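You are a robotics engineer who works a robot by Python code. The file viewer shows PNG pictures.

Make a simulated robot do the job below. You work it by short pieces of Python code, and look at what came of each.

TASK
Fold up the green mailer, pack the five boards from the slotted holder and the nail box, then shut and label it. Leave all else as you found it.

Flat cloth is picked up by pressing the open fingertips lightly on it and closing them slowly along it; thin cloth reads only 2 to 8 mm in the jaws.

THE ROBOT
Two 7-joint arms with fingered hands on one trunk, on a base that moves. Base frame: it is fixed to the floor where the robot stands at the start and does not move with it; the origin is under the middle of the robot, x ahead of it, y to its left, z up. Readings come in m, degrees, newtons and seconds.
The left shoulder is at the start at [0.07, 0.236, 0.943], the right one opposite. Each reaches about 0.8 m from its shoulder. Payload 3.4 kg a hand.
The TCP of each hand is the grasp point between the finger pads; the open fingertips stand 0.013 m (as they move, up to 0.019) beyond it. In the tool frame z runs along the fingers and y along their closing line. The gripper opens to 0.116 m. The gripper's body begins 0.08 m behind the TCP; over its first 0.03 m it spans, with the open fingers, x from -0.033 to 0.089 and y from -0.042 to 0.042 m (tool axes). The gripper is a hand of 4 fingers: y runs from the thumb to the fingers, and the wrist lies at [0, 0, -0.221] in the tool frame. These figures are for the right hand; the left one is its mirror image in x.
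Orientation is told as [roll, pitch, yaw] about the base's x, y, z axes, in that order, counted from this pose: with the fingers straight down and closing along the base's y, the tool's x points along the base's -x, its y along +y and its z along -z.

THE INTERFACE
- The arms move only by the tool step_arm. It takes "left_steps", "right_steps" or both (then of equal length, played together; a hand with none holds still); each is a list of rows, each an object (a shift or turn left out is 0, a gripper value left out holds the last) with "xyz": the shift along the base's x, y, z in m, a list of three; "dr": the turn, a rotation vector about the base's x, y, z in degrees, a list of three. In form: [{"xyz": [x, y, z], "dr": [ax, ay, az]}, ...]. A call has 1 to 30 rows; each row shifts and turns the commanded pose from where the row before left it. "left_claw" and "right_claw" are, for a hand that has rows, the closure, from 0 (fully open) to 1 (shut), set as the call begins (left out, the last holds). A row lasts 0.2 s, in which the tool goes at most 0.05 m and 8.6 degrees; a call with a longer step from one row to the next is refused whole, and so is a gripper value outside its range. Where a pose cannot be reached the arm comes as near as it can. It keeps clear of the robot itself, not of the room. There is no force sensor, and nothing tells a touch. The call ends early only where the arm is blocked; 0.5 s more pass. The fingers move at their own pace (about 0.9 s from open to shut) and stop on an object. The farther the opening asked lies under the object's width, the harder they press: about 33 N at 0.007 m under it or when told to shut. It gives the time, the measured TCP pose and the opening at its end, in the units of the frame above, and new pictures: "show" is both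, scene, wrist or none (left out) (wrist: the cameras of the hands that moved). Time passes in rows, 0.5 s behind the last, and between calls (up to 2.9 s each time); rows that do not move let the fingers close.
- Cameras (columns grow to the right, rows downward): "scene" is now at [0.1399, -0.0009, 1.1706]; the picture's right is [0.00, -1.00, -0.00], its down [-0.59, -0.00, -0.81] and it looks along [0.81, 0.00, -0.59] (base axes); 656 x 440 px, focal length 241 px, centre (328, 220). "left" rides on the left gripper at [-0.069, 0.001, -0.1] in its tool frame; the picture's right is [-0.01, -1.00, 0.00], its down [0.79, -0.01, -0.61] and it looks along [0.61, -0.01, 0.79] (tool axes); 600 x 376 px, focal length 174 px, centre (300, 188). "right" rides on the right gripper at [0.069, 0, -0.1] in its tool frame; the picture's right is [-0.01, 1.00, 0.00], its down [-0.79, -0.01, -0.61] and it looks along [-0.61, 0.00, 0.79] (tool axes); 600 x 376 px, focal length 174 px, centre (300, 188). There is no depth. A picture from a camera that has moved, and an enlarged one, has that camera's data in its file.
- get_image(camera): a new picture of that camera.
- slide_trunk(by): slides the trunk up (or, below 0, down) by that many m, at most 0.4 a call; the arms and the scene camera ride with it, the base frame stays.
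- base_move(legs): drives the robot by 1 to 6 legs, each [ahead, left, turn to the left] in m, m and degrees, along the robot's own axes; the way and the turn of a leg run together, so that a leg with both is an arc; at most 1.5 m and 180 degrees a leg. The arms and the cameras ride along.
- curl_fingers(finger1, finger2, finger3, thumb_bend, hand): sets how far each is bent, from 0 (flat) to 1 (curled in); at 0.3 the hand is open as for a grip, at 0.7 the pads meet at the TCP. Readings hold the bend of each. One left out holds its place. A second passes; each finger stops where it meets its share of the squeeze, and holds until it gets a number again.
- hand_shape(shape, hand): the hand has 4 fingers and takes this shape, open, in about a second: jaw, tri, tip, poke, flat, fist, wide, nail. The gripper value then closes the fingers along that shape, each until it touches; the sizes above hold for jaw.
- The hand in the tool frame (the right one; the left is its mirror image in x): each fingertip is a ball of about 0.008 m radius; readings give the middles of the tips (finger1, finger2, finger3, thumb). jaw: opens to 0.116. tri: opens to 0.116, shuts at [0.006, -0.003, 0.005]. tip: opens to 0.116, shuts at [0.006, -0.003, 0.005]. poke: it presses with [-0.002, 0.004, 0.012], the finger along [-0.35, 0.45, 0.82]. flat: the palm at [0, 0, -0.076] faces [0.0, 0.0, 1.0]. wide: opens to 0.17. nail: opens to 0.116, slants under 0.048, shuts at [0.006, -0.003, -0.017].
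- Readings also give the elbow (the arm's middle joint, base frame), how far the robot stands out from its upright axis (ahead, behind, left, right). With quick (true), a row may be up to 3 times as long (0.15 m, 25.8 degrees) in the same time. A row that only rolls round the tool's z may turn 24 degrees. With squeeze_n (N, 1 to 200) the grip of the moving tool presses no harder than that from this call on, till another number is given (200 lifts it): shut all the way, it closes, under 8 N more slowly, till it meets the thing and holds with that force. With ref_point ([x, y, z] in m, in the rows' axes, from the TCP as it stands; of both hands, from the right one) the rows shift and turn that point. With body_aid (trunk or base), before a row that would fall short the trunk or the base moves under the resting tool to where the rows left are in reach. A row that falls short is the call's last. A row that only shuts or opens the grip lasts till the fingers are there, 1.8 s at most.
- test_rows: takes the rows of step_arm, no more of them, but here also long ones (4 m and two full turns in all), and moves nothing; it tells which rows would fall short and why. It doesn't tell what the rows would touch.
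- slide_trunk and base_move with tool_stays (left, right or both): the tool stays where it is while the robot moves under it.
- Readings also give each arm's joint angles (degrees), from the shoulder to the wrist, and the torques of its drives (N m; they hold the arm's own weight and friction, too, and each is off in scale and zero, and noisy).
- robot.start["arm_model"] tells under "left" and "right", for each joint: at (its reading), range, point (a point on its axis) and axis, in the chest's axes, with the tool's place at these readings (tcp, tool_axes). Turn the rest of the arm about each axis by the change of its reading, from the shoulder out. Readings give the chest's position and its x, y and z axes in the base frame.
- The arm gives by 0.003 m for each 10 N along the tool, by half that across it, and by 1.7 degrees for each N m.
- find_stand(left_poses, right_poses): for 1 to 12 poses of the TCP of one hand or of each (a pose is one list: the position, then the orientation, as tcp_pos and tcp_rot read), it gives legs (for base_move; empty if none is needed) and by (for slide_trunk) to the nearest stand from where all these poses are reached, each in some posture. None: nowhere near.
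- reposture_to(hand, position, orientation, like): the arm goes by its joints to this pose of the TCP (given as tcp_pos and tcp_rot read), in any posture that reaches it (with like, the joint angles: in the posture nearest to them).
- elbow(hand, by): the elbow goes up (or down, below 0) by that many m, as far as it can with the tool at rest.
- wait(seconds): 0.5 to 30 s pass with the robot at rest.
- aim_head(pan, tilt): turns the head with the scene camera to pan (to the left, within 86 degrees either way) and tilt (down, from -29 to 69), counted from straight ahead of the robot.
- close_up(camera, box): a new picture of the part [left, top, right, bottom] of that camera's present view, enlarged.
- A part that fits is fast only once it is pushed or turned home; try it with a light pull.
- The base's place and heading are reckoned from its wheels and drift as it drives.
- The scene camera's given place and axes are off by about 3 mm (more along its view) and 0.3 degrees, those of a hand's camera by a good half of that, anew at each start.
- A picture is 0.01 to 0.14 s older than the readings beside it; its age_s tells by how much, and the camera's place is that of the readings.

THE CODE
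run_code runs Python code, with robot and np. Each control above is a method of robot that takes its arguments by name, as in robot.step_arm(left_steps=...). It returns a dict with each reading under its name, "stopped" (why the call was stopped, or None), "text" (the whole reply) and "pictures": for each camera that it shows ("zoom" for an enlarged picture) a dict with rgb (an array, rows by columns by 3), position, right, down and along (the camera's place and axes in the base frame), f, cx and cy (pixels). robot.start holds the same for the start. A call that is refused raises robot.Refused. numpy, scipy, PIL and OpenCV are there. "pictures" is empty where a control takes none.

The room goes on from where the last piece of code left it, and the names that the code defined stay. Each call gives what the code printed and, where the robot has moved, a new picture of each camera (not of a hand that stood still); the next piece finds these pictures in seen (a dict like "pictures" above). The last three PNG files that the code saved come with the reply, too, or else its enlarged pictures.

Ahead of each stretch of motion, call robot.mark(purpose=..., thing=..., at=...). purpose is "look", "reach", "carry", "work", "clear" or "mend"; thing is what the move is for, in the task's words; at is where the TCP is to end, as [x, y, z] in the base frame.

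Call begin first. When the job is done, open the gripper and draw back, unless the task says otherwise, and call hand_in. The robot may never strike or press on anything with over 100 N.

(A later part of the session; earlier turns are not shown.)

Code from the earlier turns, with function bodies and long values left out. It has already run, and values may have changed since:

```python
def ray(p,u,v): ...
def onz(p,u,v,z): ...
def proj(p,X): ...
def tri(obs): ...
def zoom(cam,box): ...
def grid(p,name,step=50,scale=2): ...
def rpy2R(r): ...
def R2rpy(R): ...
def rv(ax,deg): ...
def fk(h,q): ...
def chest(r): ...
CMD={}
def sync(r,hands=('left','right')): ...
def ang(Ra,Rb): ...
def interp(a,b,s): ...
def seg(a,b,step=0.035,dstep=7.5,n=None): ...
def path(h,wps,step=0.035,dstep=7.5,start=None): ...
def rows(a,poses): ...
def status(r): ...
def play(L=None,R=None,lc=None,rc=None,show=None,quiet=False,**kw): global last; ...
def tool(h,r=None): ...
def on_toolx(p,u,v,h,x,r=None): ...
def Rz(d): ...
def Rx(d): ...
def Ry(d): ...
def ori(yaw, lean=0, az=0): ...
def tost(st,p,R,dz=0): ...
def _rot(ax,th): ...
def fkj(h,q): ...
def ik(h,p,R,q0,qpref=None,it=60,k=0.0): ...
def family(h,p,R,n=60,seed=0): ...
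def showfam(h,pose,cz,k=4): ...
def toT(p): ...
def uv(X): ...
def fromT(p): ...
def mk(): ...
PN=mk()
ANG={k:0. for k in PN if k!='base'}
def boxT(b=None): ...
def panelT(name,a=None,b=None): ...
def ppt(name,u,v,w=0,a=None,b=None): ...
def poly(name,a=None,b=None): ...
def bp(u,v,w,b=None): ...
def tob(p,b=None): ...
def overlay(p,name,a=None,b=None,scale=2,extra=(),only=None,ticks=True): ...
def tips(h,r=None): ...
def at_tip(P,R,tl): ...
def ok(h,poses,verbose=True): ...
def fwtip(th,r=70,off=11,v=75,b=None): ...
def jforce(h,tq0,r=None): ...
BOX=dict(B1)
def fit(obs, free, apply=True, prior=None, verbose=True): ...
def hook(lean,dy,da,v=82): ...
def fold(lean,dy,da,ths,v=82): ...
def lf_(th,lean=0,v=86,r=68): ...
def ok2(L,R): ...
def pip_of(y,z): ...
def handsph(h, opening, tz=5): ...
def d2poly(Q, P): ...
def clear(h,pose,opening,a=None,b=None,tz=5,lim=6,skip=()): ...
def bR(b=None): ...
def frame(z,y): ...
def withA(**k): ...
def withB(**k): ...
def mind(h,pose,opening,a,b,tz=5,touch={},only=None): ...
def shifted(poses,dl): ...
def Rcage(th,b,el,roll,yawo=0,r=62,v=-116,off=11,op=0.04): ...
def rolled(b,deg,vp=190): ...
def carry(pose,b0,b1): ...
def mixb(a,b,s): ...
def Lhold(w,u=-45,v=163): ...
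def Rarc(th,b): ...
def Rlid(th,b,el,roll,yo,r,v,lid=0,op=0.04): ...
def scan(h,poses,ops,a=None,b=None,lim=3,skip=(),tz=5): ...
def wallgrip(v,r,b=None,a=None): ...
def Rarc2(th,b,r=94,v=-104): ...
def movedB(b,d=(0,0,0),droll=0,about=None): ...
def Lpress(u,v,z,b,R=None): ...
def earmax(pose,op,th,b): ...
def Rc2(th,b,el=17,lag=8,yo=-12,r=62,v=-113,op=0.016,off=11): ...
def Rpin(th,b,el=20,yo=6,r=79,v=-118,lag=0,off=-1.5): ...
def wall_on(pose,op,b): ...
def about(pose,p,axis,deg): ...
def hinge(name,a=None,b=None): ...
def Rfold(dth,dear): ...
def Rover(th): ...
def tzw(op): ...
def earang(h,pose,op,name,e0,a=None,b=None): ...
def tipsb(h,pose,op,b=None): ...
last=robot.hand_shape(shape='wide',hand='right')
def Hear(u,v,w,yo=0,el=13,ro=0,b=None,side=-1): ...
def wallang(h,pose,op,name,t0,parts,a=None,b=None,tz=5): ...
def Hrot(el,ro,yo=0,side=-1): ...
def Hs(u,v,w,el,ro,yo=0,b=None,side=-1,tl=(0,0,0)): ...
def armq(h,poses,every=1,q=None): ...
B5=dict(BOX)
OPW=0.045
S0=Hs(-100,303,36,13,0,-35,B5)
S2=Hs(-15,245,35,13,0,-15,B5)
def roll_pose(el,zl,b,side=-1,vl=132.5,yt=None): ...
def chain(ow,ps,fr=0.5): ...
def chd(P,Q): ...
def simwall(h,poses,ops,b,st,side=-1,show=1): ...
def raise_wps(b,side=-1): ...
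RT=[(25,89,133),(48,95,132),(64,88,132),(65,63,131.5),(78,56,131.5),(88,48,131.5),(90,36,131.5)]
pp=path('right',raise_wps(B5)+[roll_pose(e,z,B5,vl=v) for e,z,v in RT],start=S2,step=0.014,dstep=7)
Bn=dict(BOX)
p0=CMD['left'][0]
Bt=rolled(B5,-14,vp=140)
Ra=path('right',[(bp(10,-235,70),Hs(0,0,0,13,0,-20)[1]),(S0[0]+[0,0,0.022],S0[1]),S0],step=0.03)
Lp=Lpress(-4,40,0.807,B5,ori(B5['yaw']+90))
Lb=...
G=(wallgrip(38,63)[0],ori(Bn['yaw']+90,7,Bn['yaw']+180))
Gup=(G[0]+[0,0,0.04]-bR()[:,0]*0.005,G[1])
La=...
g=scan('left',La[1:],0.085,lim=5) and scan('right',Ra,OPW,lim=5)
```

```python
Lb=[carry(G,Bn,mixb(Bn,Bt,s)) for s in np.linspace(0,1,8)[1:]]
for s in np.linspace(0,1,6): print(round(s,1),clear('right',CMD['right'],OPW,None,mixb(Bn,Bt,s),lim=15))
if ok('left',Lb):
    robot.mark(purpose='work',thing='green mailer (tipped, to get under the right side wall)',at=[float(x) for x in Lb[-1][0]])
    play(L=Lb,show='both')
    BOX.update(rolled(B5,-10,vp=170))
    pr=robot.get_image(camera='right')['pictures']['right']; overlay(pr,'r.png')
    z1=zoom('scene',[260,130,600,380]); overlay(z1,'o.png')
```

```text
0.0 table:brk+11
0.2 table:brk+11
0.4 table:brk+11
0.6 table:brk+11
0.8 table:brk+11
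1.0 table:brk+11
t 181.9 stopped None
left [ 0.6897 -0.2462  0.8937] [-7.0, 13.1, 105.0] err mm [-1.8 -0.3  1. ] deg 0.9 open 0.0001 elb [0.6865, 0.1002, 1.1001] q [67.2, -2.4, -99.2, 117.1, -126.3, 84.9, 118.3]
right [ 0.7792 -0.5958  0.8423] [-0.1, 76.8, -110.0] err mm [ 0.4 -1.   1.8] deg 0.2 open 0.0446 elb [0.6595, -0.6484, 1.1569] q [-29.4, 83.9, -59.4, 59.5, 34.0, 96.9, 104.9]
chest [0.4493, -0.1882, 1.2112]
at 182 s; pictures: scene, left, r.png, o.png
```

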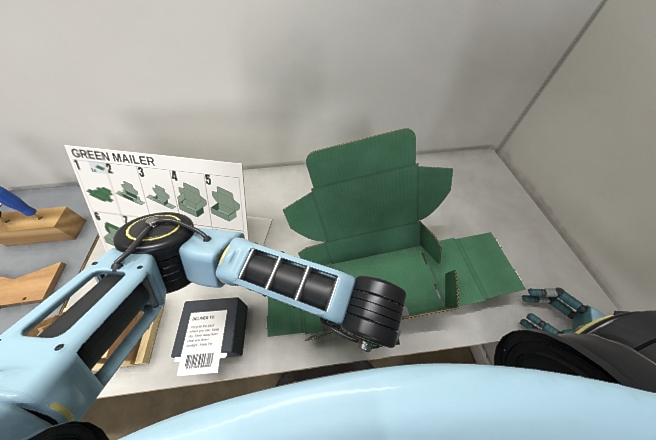

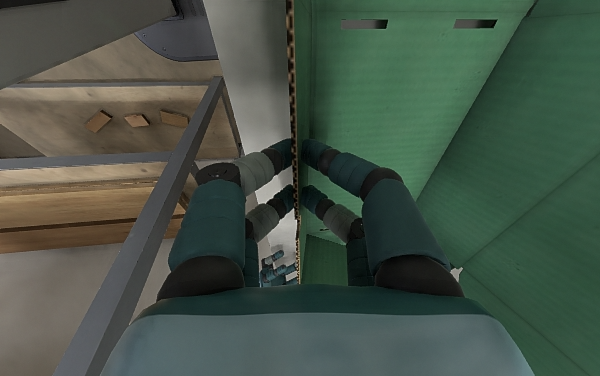

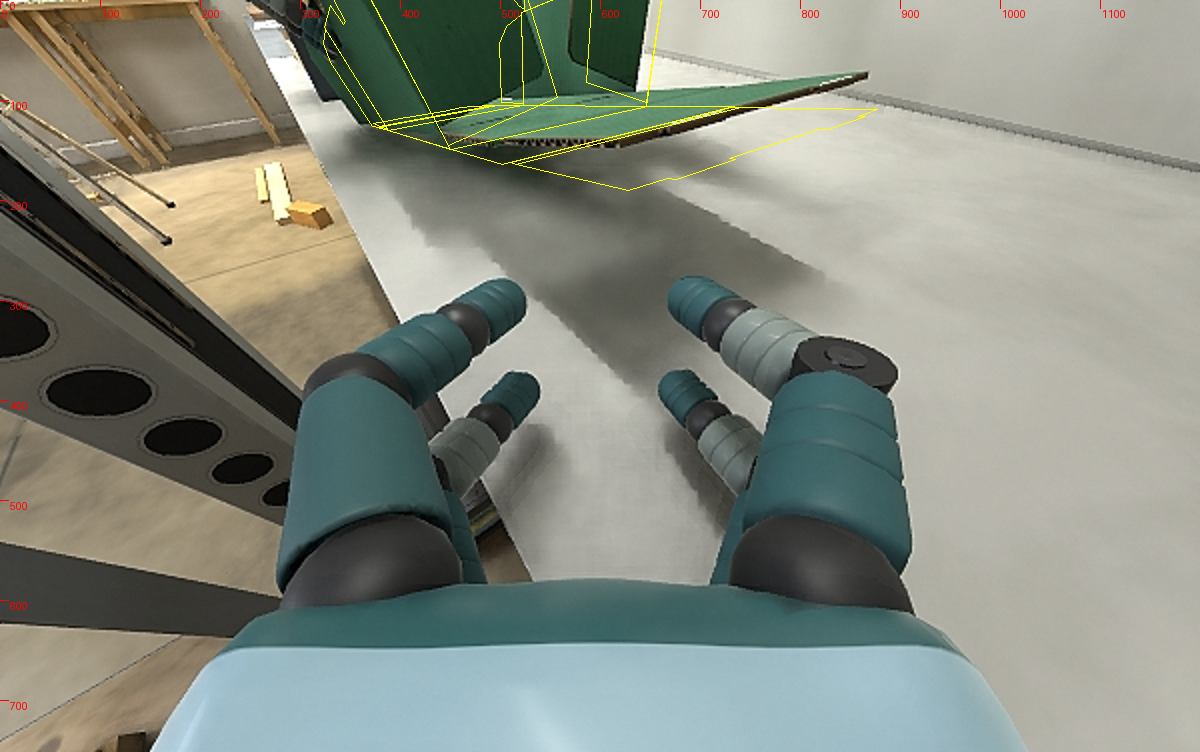

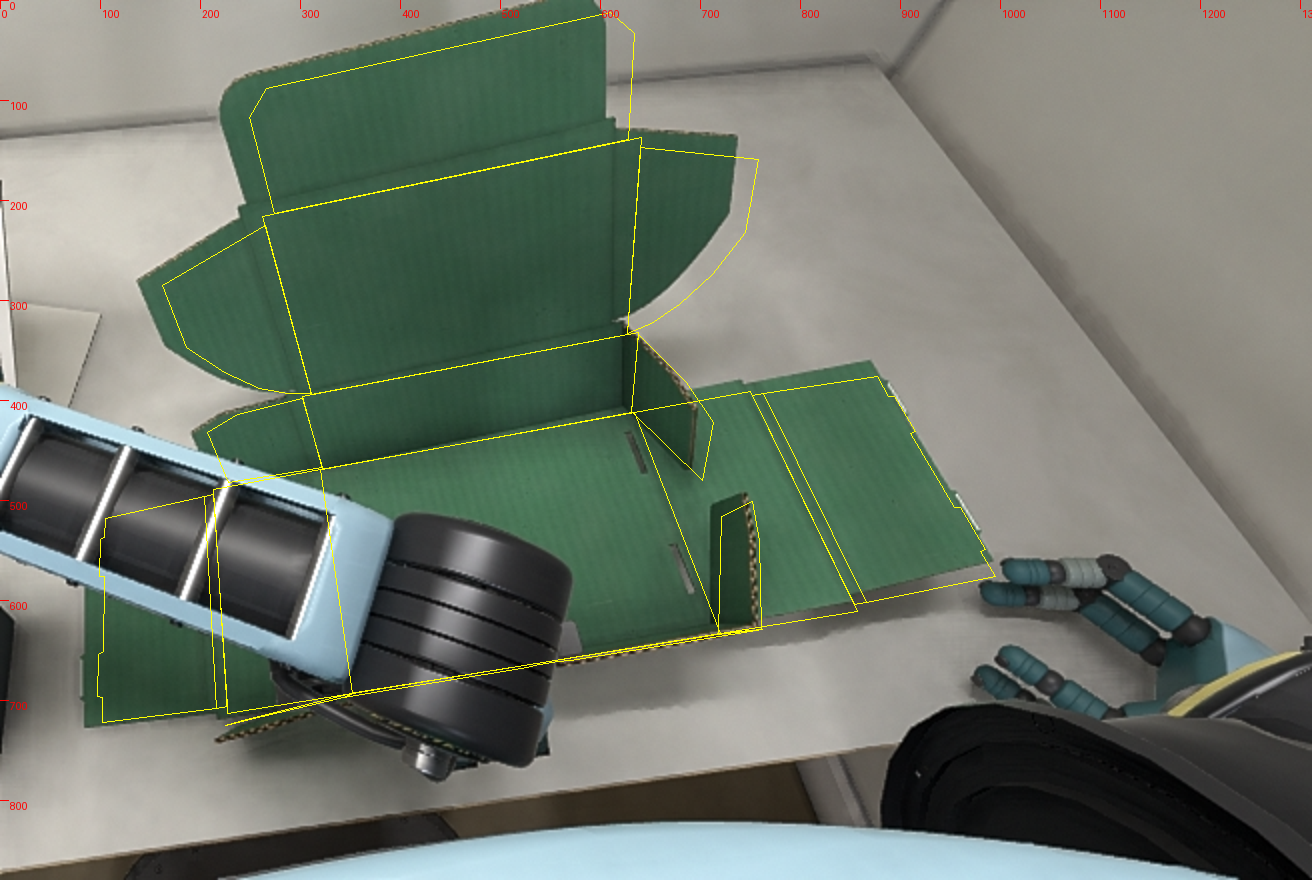

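```python
obs=[(pr,'iwR',73,-290.5,867,72),(pr,'iwR',-73,-290.5,618,141),(z1,'iwR',73,-290.5,870,361),(z1,'iwR',-73,-290.5,993,560),(z1,'owR',80,-203.5,742,380),(z1,'base',80,-119,624,411),(z1,'iwL',-73,290.5,85,726),(z1,'owL',-80,203.5,217,720),(z1,'flL',282,181,137,281),(z1,'flR',282,-181,738,135),(z1,'lid',315,110,239,207),(z1,'lid',315,-110,616,118),(z1,'beL',143,191,191,434),(z1,'feL',-143,191,215,740),(z1,'lid',162,-110,615,321)]
fit(obs,['x','y','z','yaw','roll','pitch','owR','owL','bw','fw'])
overlay(z1,'o.png')
Bk=dict(BOX)
print([tob(ppt('iwR',u,-290.5,-3),B5) for u in (-73,73)],tob(ppt('base',0,119,-3),B5),tob(ppt('base',0,-119,-3),B5))
```

```text
{'x': 0.7928, 'y': -0.2652, 'z': 0.8439, 'yaw': 16.2, 'roll': -10.9, 'pitch': -0.5, 'owR': -0.6, 'owL': 4.7, 'bw': 72.7, 'fw': 76.3} res mm [3.4 3.  1.7 2.7 0.2 4.9 2.5 1.1 1.4 1.8 1.1 0.3 0.6 0.3 1.5]
[array([ -68.3, -275.8,   88.9]), array([  77.6, -272.7,   90.1])] [ -3.4 128.1  14. ] [   1.3 -105.6   58.9]
at 182 s; pictures: o.png
```

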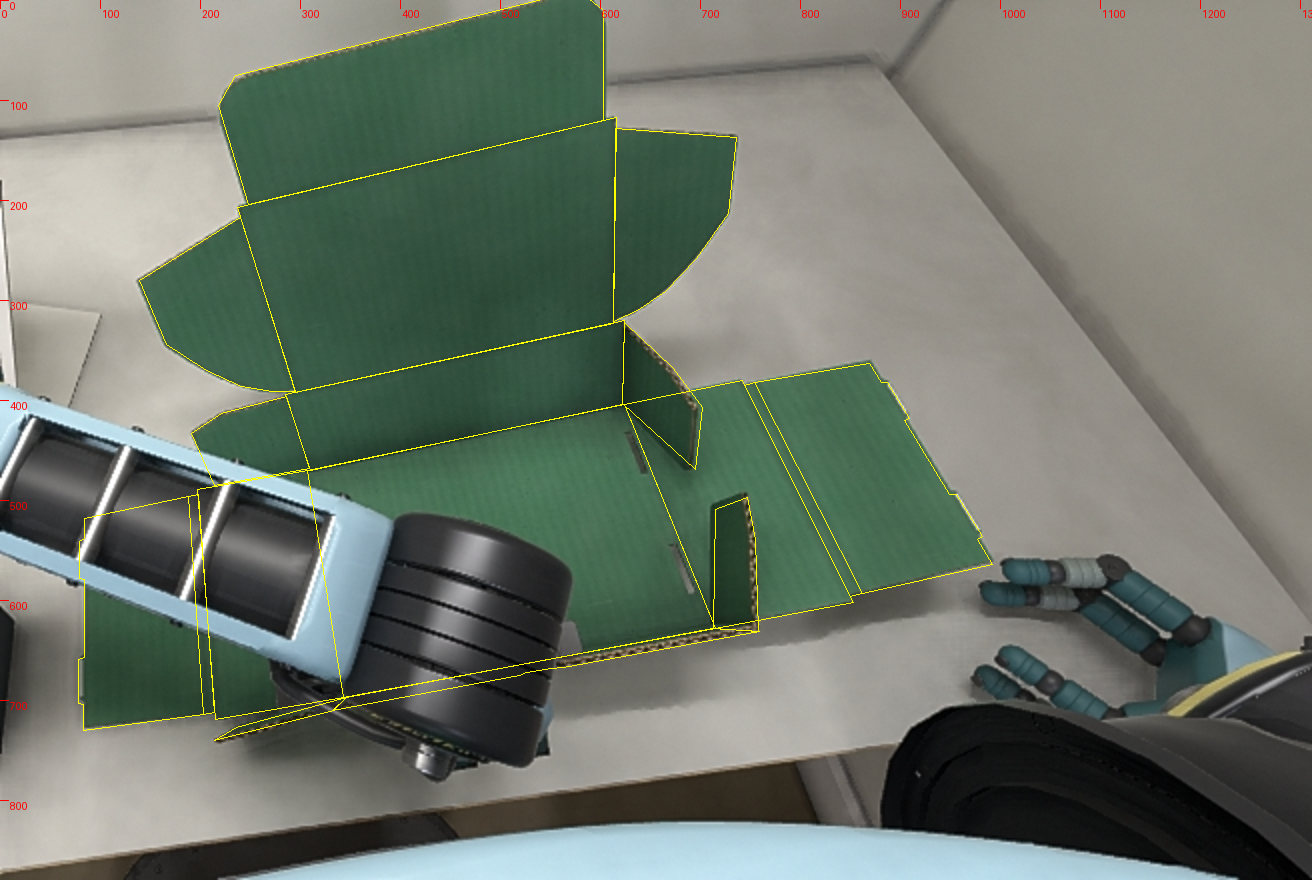

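```python
B6=dict(B5); B6.update(x=0.794,y=-0.269,yaw=16.2)
S1=Hs(-55,255,35,13,0,-28,B6); S2=Hs(-8,238,35,13,0,-12,B6)
Ra=path('right',[S1+(0.025,),S2+(0.025,)])
g=scan('right',Ra,OPW,lim=5)
Gk=CMD['left']; Gl=(Gk[0]+[0,0,-0.017],Gk[1])
Bl=dict(Bk); Bl['z']-=0.017
print(clear('right',S2,OPW,None,Bl,lim=8))
La=[Gk]*(len(Ra)-1)+seg(Gk,Gl,n=3)
Rv=ori(B6['yaw']+90); Lp=Lpress(-3,42,0.807,B6,Rv)
Lc=path('left',[(Gl[0]+[0,0,0.004],None,0.01),(Gl[0]-Gl[1][:,2]*0.05,interp(Gl,Lp,0.4)[1],0.025),Lpress(-40,58,0.935,B6,Rv)+(0.03,),Lpress(-3,44,0.905,B6,Rv)+(0.03,),Lpress(-3,42,0.845,B6,Rv)+(0.03,),Lp+(0.0065,)],start=Gl)
scan('left',Lc[:9],[0.03,0.06,0.088],None,Bl,lim=4)
print(g,ok2(La+Lc,Ra))
```

```text
iwR:f1tip+4,f1mid-1,f1prox-1,thtip+1,thmid-5,thprox-6
True True
at 182 s; pictures: scene
```

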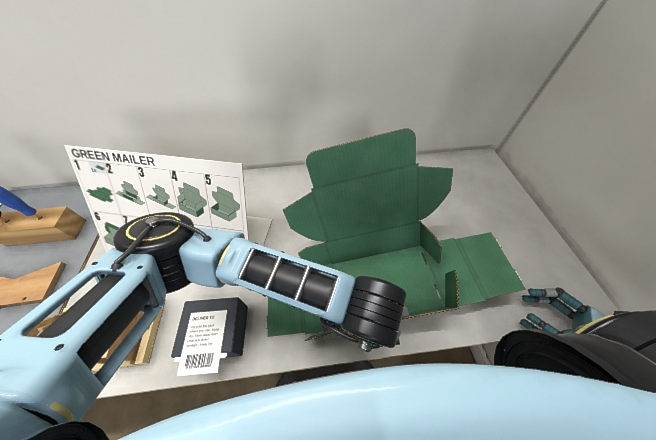

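```python
Gl=(Gk[0]+[0,0,-0.014],Gk[1])
La=[Gk]*(len(Ra)-1)+seg(Gk,Gl,n=3)
Lc=path('left',[(Gl[0]+[0,0,0.003],None,0.01),(Gl[0]-Gl[1][:,2]*0.05,interp(Gl,Lp,0.4)[1],0.025),Lpress(-40,58,0.935,B6,Rv)+(0.03,),Lpress(-3,44,0.905,B6,Rv)+(0.03,),Lpress(-3,42,0.852,B6,Rv)+(0.03,)],start=Gl)
robot.mark(purpose='reach',thing='green mailer (right side wall)',at=[float(x) for x in S2[0]])
play(L=La,R=Ra,quiet=True)
if not last['stopped']:
    robot.mark(purpose='reach',thing='green mailer (base, to hold it down)',at=[float(x) for x in Lp[0]])
    play(L=Lc,lc=1-0.088/0.116,show='both')
    Bl=dict(Bk); Bl['z']-=0.015
    pl=last['pictures']['left']; overlay(pl,'l.png',None,Bl)
    z1=zoom('scene',[260,130,600,380]); overlay(z1,'o.png',None,Bl)
```

```text
t 186.3 stopped None
left [ 0.7775 -0.2293  0.8521] [0.3, -0.1, 106.2] err mm [-1.9  0.2  0.1] deg 0.3 open 0.0877 elb [0.694, 0.0633, 1.1038] q [67.0, -10.0, -96.4, 85.3, -112.3, 86.1, 95.3]
right [ 0.8544 -0.4982  0.8404] [-0.8, 76.8, -86.4] err mm [1.7 1.6 0.9] deg 0.3 open 0.0452 elb [0.684, -0.6291, 1.1203] q [-2.2, 75.5, -48.9, 57.4, -6.3, 92.3, 126.7]
chest [0.4496, -0.1887, 1.2105]
at 186 s; pictures: scene, right, left, l.png, o.png
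```

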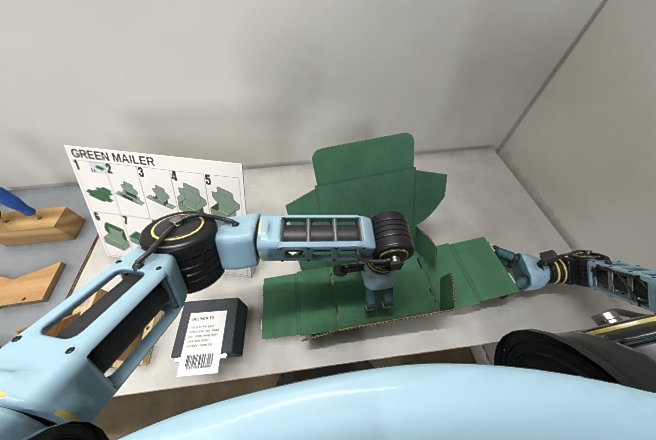

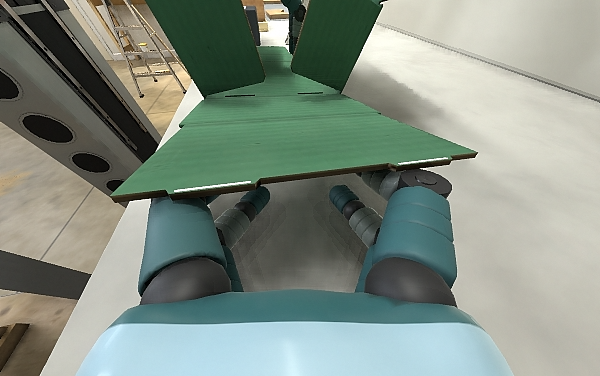

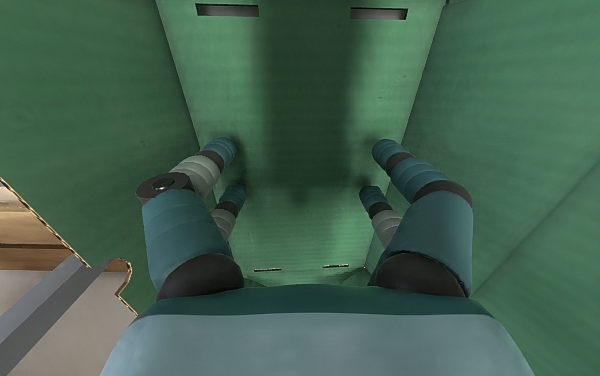

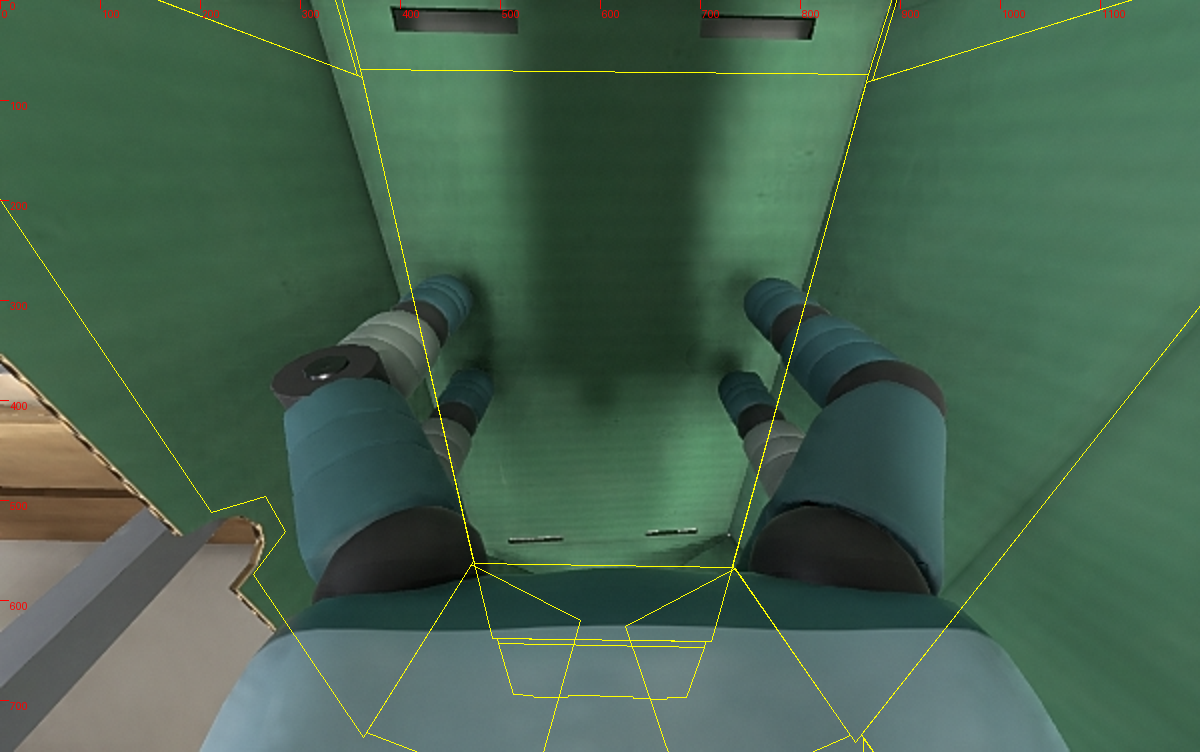

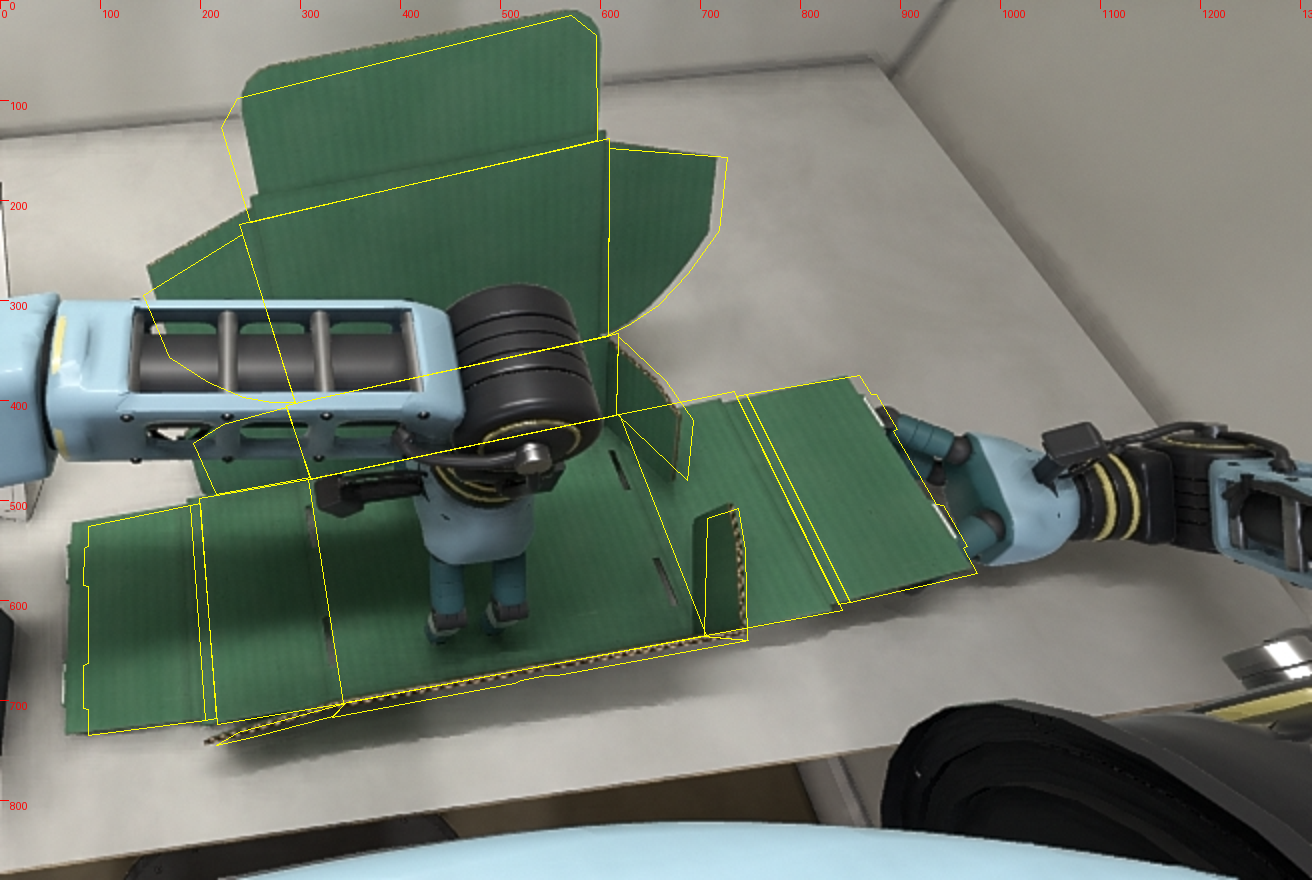

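```python
Lp=Lpress(-2,46,0.807,B6,Rv)
L=path('left',[Lp+(0.008,)])
if ok('left',L):
    tq0=last['left_joint torques']
    play(L=L,show='both'); print(jforce('left',tq0))
    BOX.update(B6); BOX.update(y=B6['y']+0.008); ANG.update(owR=30,owL=0,bw=72,fw=78)
    pl=last['pictures']['left']; overlay(pl,'l.png')
    pr=robot.get_image(camera='right')['pictures']['right']; overlay(pr,'r.png')
    z1=zoom('scene',[260,130,600,380]); overlay(z1,'o.png')
```

```text
t 188.1 stopped None
left [ 0.7794 -0.2247  0.8134] [0.0, 0.2, 106.1] err mm [0.2 0.7 6.4] deg 0.2 open 0.0858 elb [0.6851, 0.0595, 1.0881] q [63.9, -10.2, -99.8, 81.3, -114.9, 81.7, 93.4]
right [ 0.8539 -0.4982  0.8409] [0.0, 76.8, -85.7] err mm [1.2 1.6 1.4] deg 0.2 open 0.0435 elb [0.6823, -0.6262, 1.1194] q [-1.9, 75.2, -48.9, 57.0, -6.6, 92.4, 126.8]
chest [0.4484, -0.1883, 1.2127]
[  3.5615  -2.0645 -27.7896]
at 188 s; pictures: scene, left, l.png, r.png, o.png
```

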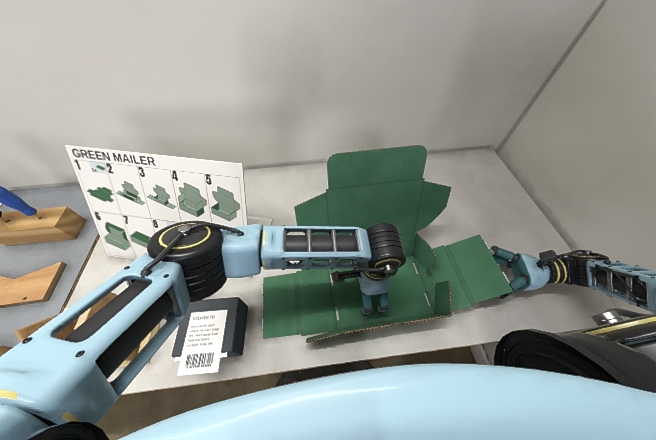

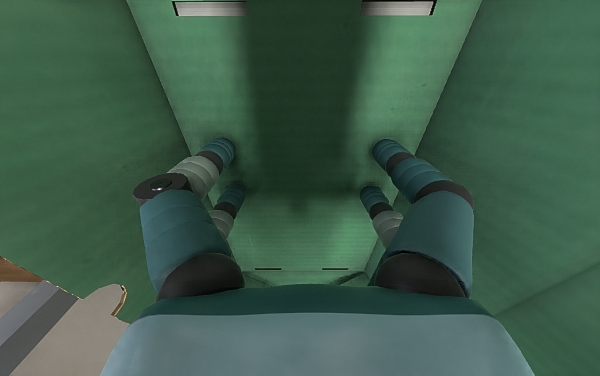

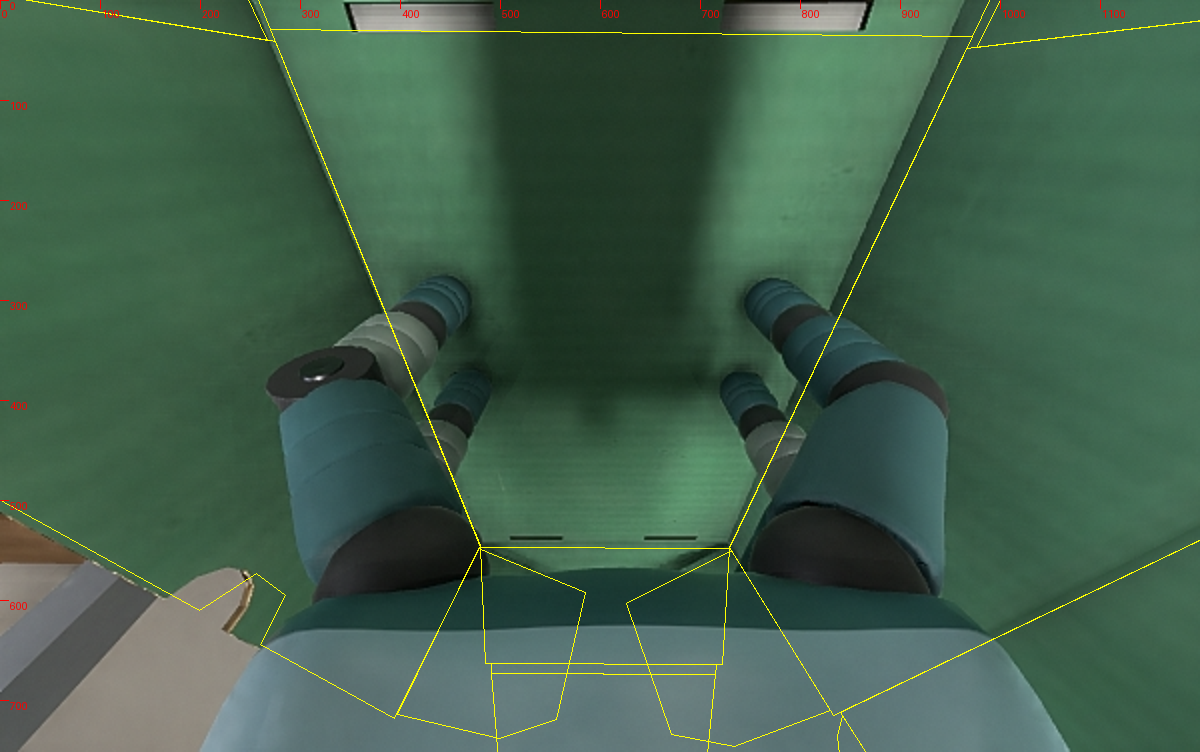

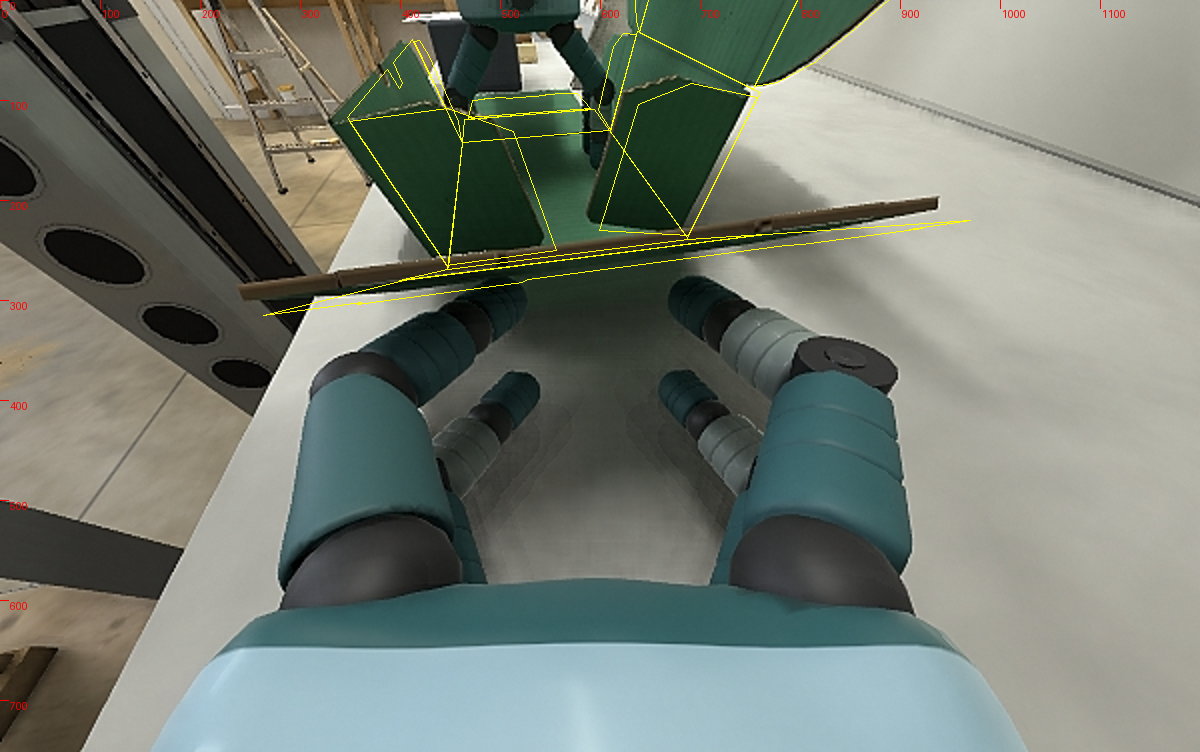

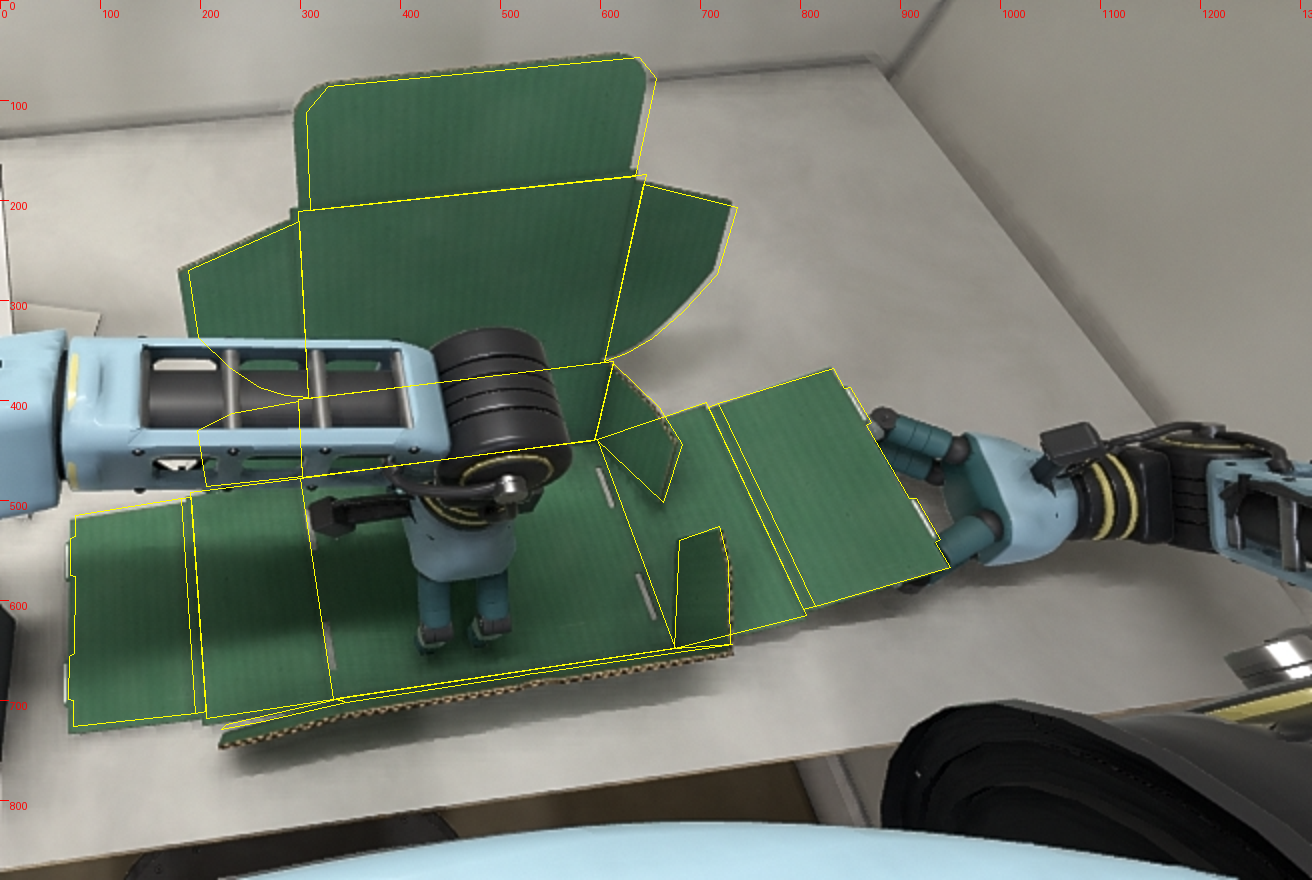

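```python
for zz in (0.802,0.8045):
    print(zz,[tob(onz(pl,x/2,y/2,zz))[:2].tolist() for x,y in ((352,30),(490,30),(727,30),(866,29),(346,3),(873,2),(510,537),(562,537),(644,537),(696,537),(511,540),(696,540))])
z2=zoom('left',[220,230,380,330]); grid(z2,'g.png',step=1000)
z3=zoom('right',[150,10,410,173]); overlay(z3,'r.png')
```

```text
0.802 [[-62.8, 119.4], [-30.7, 119.6], [24.4, 120.0], [56.5, 120.4], [-62.3, 123.7], [56.1, 124.8], [-60.5, -110.6], [-27.4, -110.2], [24.6, -109.5], [57.5, -109.1], [-60.4, -114.4], [58.2, -112.9]]
0.8045 [[-61.6, 119.1], [-30.1, 119.3], [23.7, 119.7], [55.2, 120.1], [-61.1, 123.3], [54.7, 124.3], [-59.2, -105.8], [-26.9, -105.4], [23.9, -104.8], [56.1, -104.4], [-59.1, -109.5], [56.8, -108.0]]
at 188 s; pictures: g.png, r.png
```

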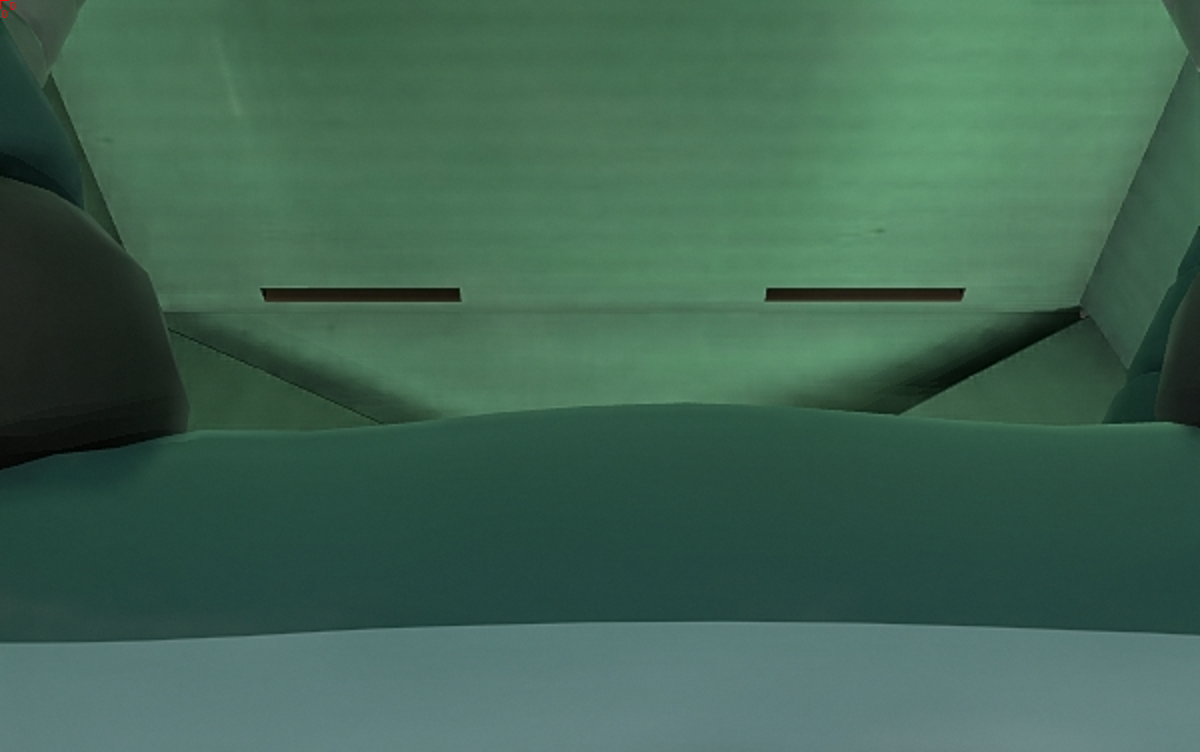

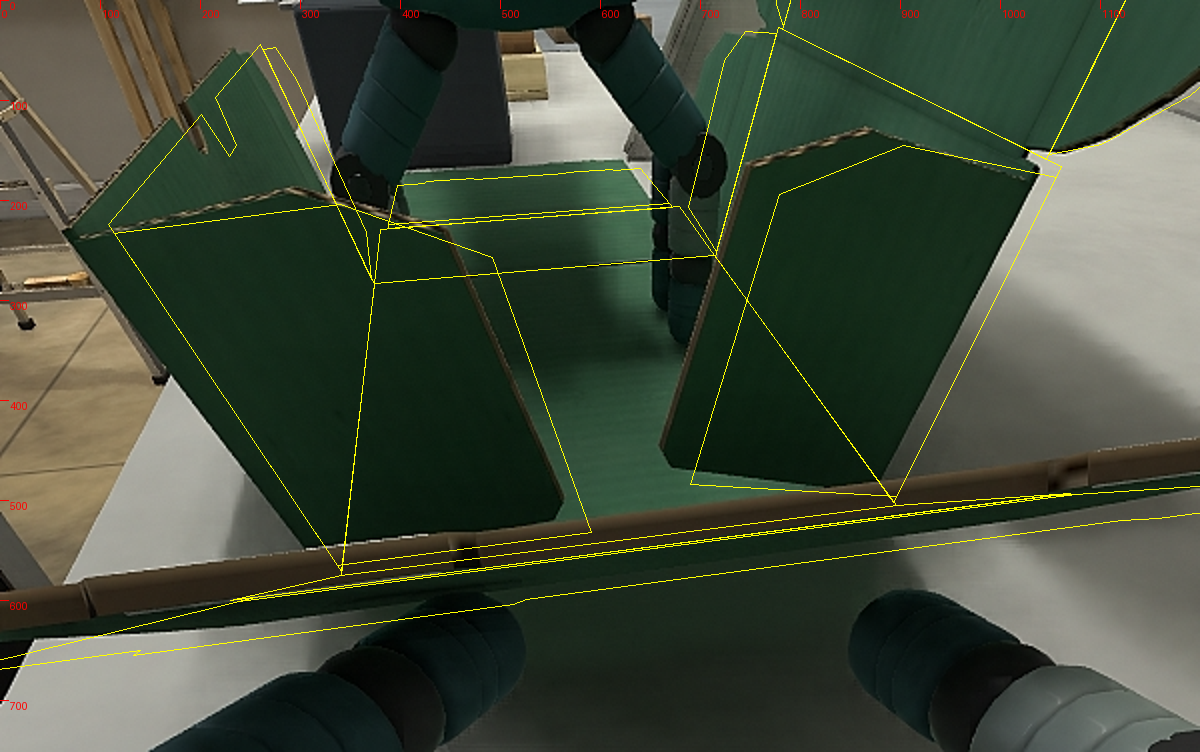

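```python
PN0=dict(PN)
def shv(v): return v+np.sign(v)*2.5 if abs(v)>=116 else v
for k,(par,hd,P) in PN0.items():
    if k in ('lid','tuck','flL','flR'): continue
    PN[k]=(par,None if hd is None else ((hd[0][0],shv(hd[0][1])),hd[1]),[(u,shv(v)) for u,v in P])
BOX['z']=0.8038
obs=[(pl,'base',-58,112.7,352,30),(pl,'base',58,112.7,866,29),(z2,'base',-58,-112.7,261,289),(z2,'base',58,-112.7,965,289),(z2,'base',-25,-112.7,460,289),(z2,'base',25,-112.7,766,289),
 (z3,'feR',-143,-193.5,450,232,-3),(z3,'feR',-156,-168.5,290,192,-3),(z3,'fw',-161.5,-119.5,66,232,-3),(z3,'beR',143,-193.5,750,168,-3),(z3,'beR',156,-167.5,868,132,-3),(z3,'bw',162,-119.5,1040,170,-3),(pr,'iwR',-73,-293,240,283),(pr,'iwR',73,-293,938,197)]
fit(obs,['x','y','yaw','fw','bw','feR','beR','owR'])
overlay(z3,'r.png'); overlay(z1,'o.png')
def chain(ow,ps,fr=0.5):
    a=np.radians([ow,ow+ps*fr,ow+ps]); P=[np.array([122.5,-1.5])]
    for l,t in zip((84.5,7.5,83.),a): P.append(P[-1]+l*np.array([np.cos(t),np.sin(t)]))
    return np.array(P)
print('right TCP',tob(CMD['right'][0]),'left',tob(CMD['left'][0]))
```

```text
{'x': 0.7895, 'y': -0.2545, 'yaw': 16.4, 'fw': 74.0, 'bw': 71.7, 'feR': 72.7, 'beR': 83.2, 'owR': 31.3} res mm [1.2 0.5 1.  1.3 0.8 1.4 0.3 0.8 1.2 2.  1.  2.7 2.2 1.5]
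right TCP [  -8.6 -253.1   35.7] left [-1.6 30.9  3.2]
at 188 s; pictures: r.png, o.png
```

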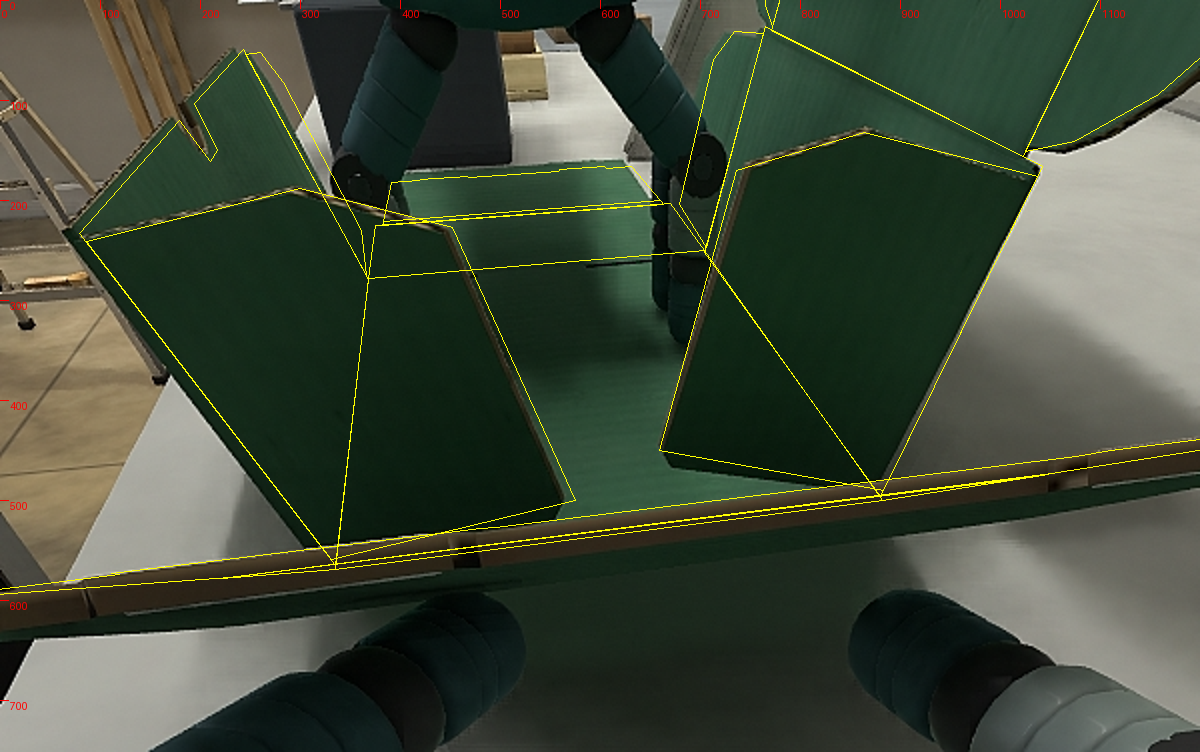

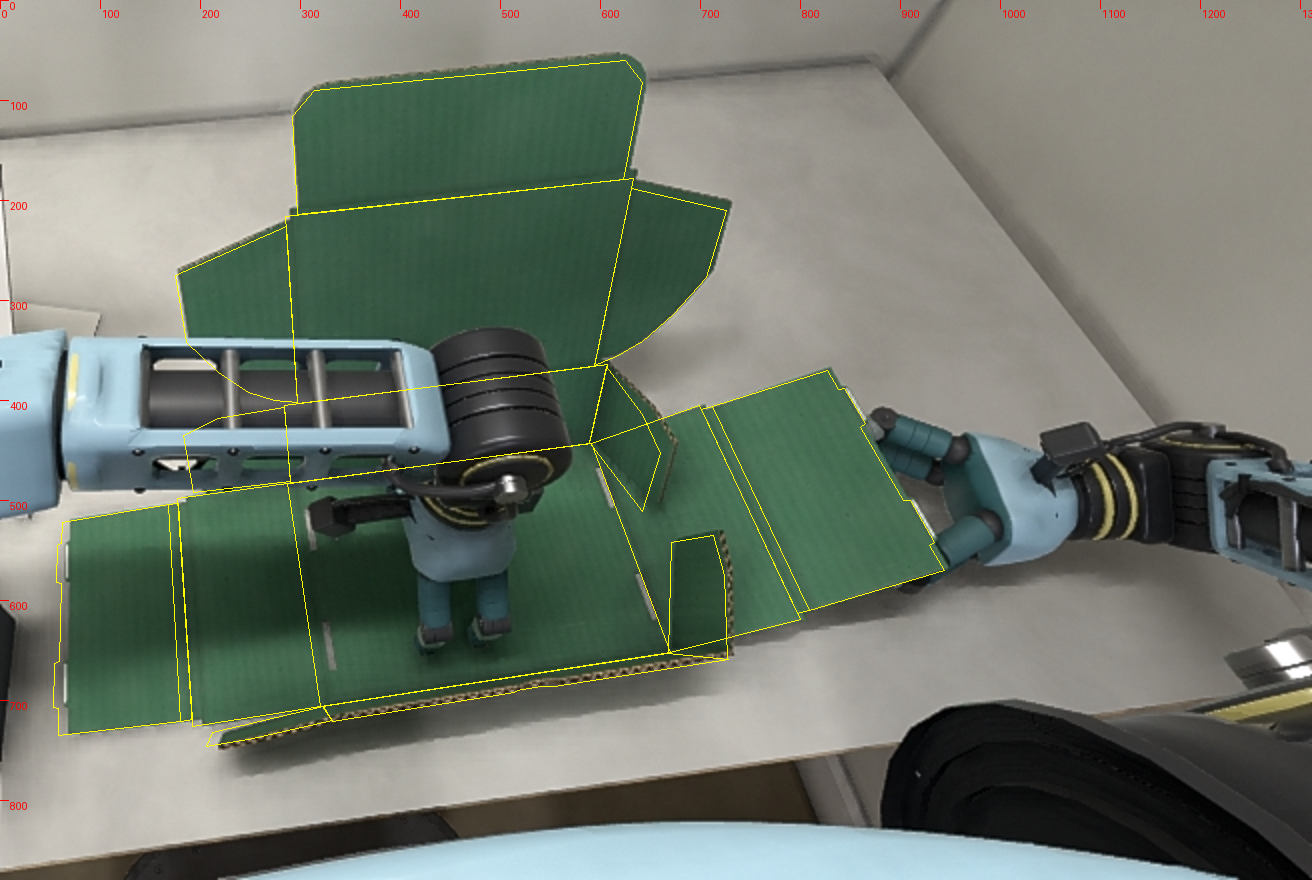

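```python
c_=bp(0,-2,0); BOX.update(x=c_[0],y=c_[1]); ANG.update(beR=78,feR=72)
def raise_wps(b,side=-1):
    return [Hs(-8,231,66,12,15,-9,b,side),Hs(-5,203,94,11,42,-6,b,side),Hs(0,175,110,11,70,-3,b,side),roll_pose(12,86,b,side,139),roll_pose(25,89,b,side,135.5)]
Bw=dict(BOX)
pp=path('right',raise_wps(Bw),step=0.016,dstep=7.5)
st=simwall('right',pp,OPW,Bw,(32,0),show=3)
if ok('right',pp):
    robot.mark(purpose='work',thing='green mailer (right side wall)',at=[float(x) for x in pp[-1][0]])
    play(R=pp,show='both'); print(toT(last['right_elbow']))
    ANG.update(owR=87,roR=12,iwR=12,feR=88,beR=88)
    pr=last['pictures']['right']; overlay(pr,'r.png')
    z1=zoom('scene',[370,200,520,340]); overlay(z1,'o.png')
    pl=robot.get_image(camera='left')['pictures']['left']; overlay(pl,'l.png')
```

```text
0 ow 34.0 psi 1.0 [('thtip', 'i', 31)] | 
3 ow 50.0 psi 3.0 [('f1tip', 'i', 46)] | 
6 ow 65.0 psi 0.0 [('f1tip', 'i', 53)] | 
9 ow 72.0 psi 7.0 [('f1tip', 'i', 56)] | 
12 ow 83.0 psi 11.0 [('f1tip', 'i', 55), ('f2tip', 'i', 50)] | 
15 ow 91.0 psi 19.0 [('f1tip', 'i', 54), ('f2tip', 'i', 54)] | 
t 192.7 stopped None
left [ 0.7795 -0.2243  0.8136] [0.1, 0.0, 106.4] err mm [0.3 1.1 6.6] deg 0.2 open 0.0873 elb [0.6876, 0.0622, 1.0907] q [64.0, -10.3, -99.7, 81.3, -114.8, 81.9, 93.6]
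right [ 0.8274 -0.3783  0.9232] [65.1, -0.1, 16.4] err mm [1.5 0.1 0.6] deg 0.1 open 0.0451 elb [0.7008, -0.6365, 1.2498] q [-8.8, 103.1, -40.5, 105.4, -5.6, 63.3, 43.8]
chest [0.4494, -0.1881, 1.2109]
[ 0.5066 -0.7997  1.2498]
at 193 s; pictures: scene, right, r.png, o.png, l.png
```

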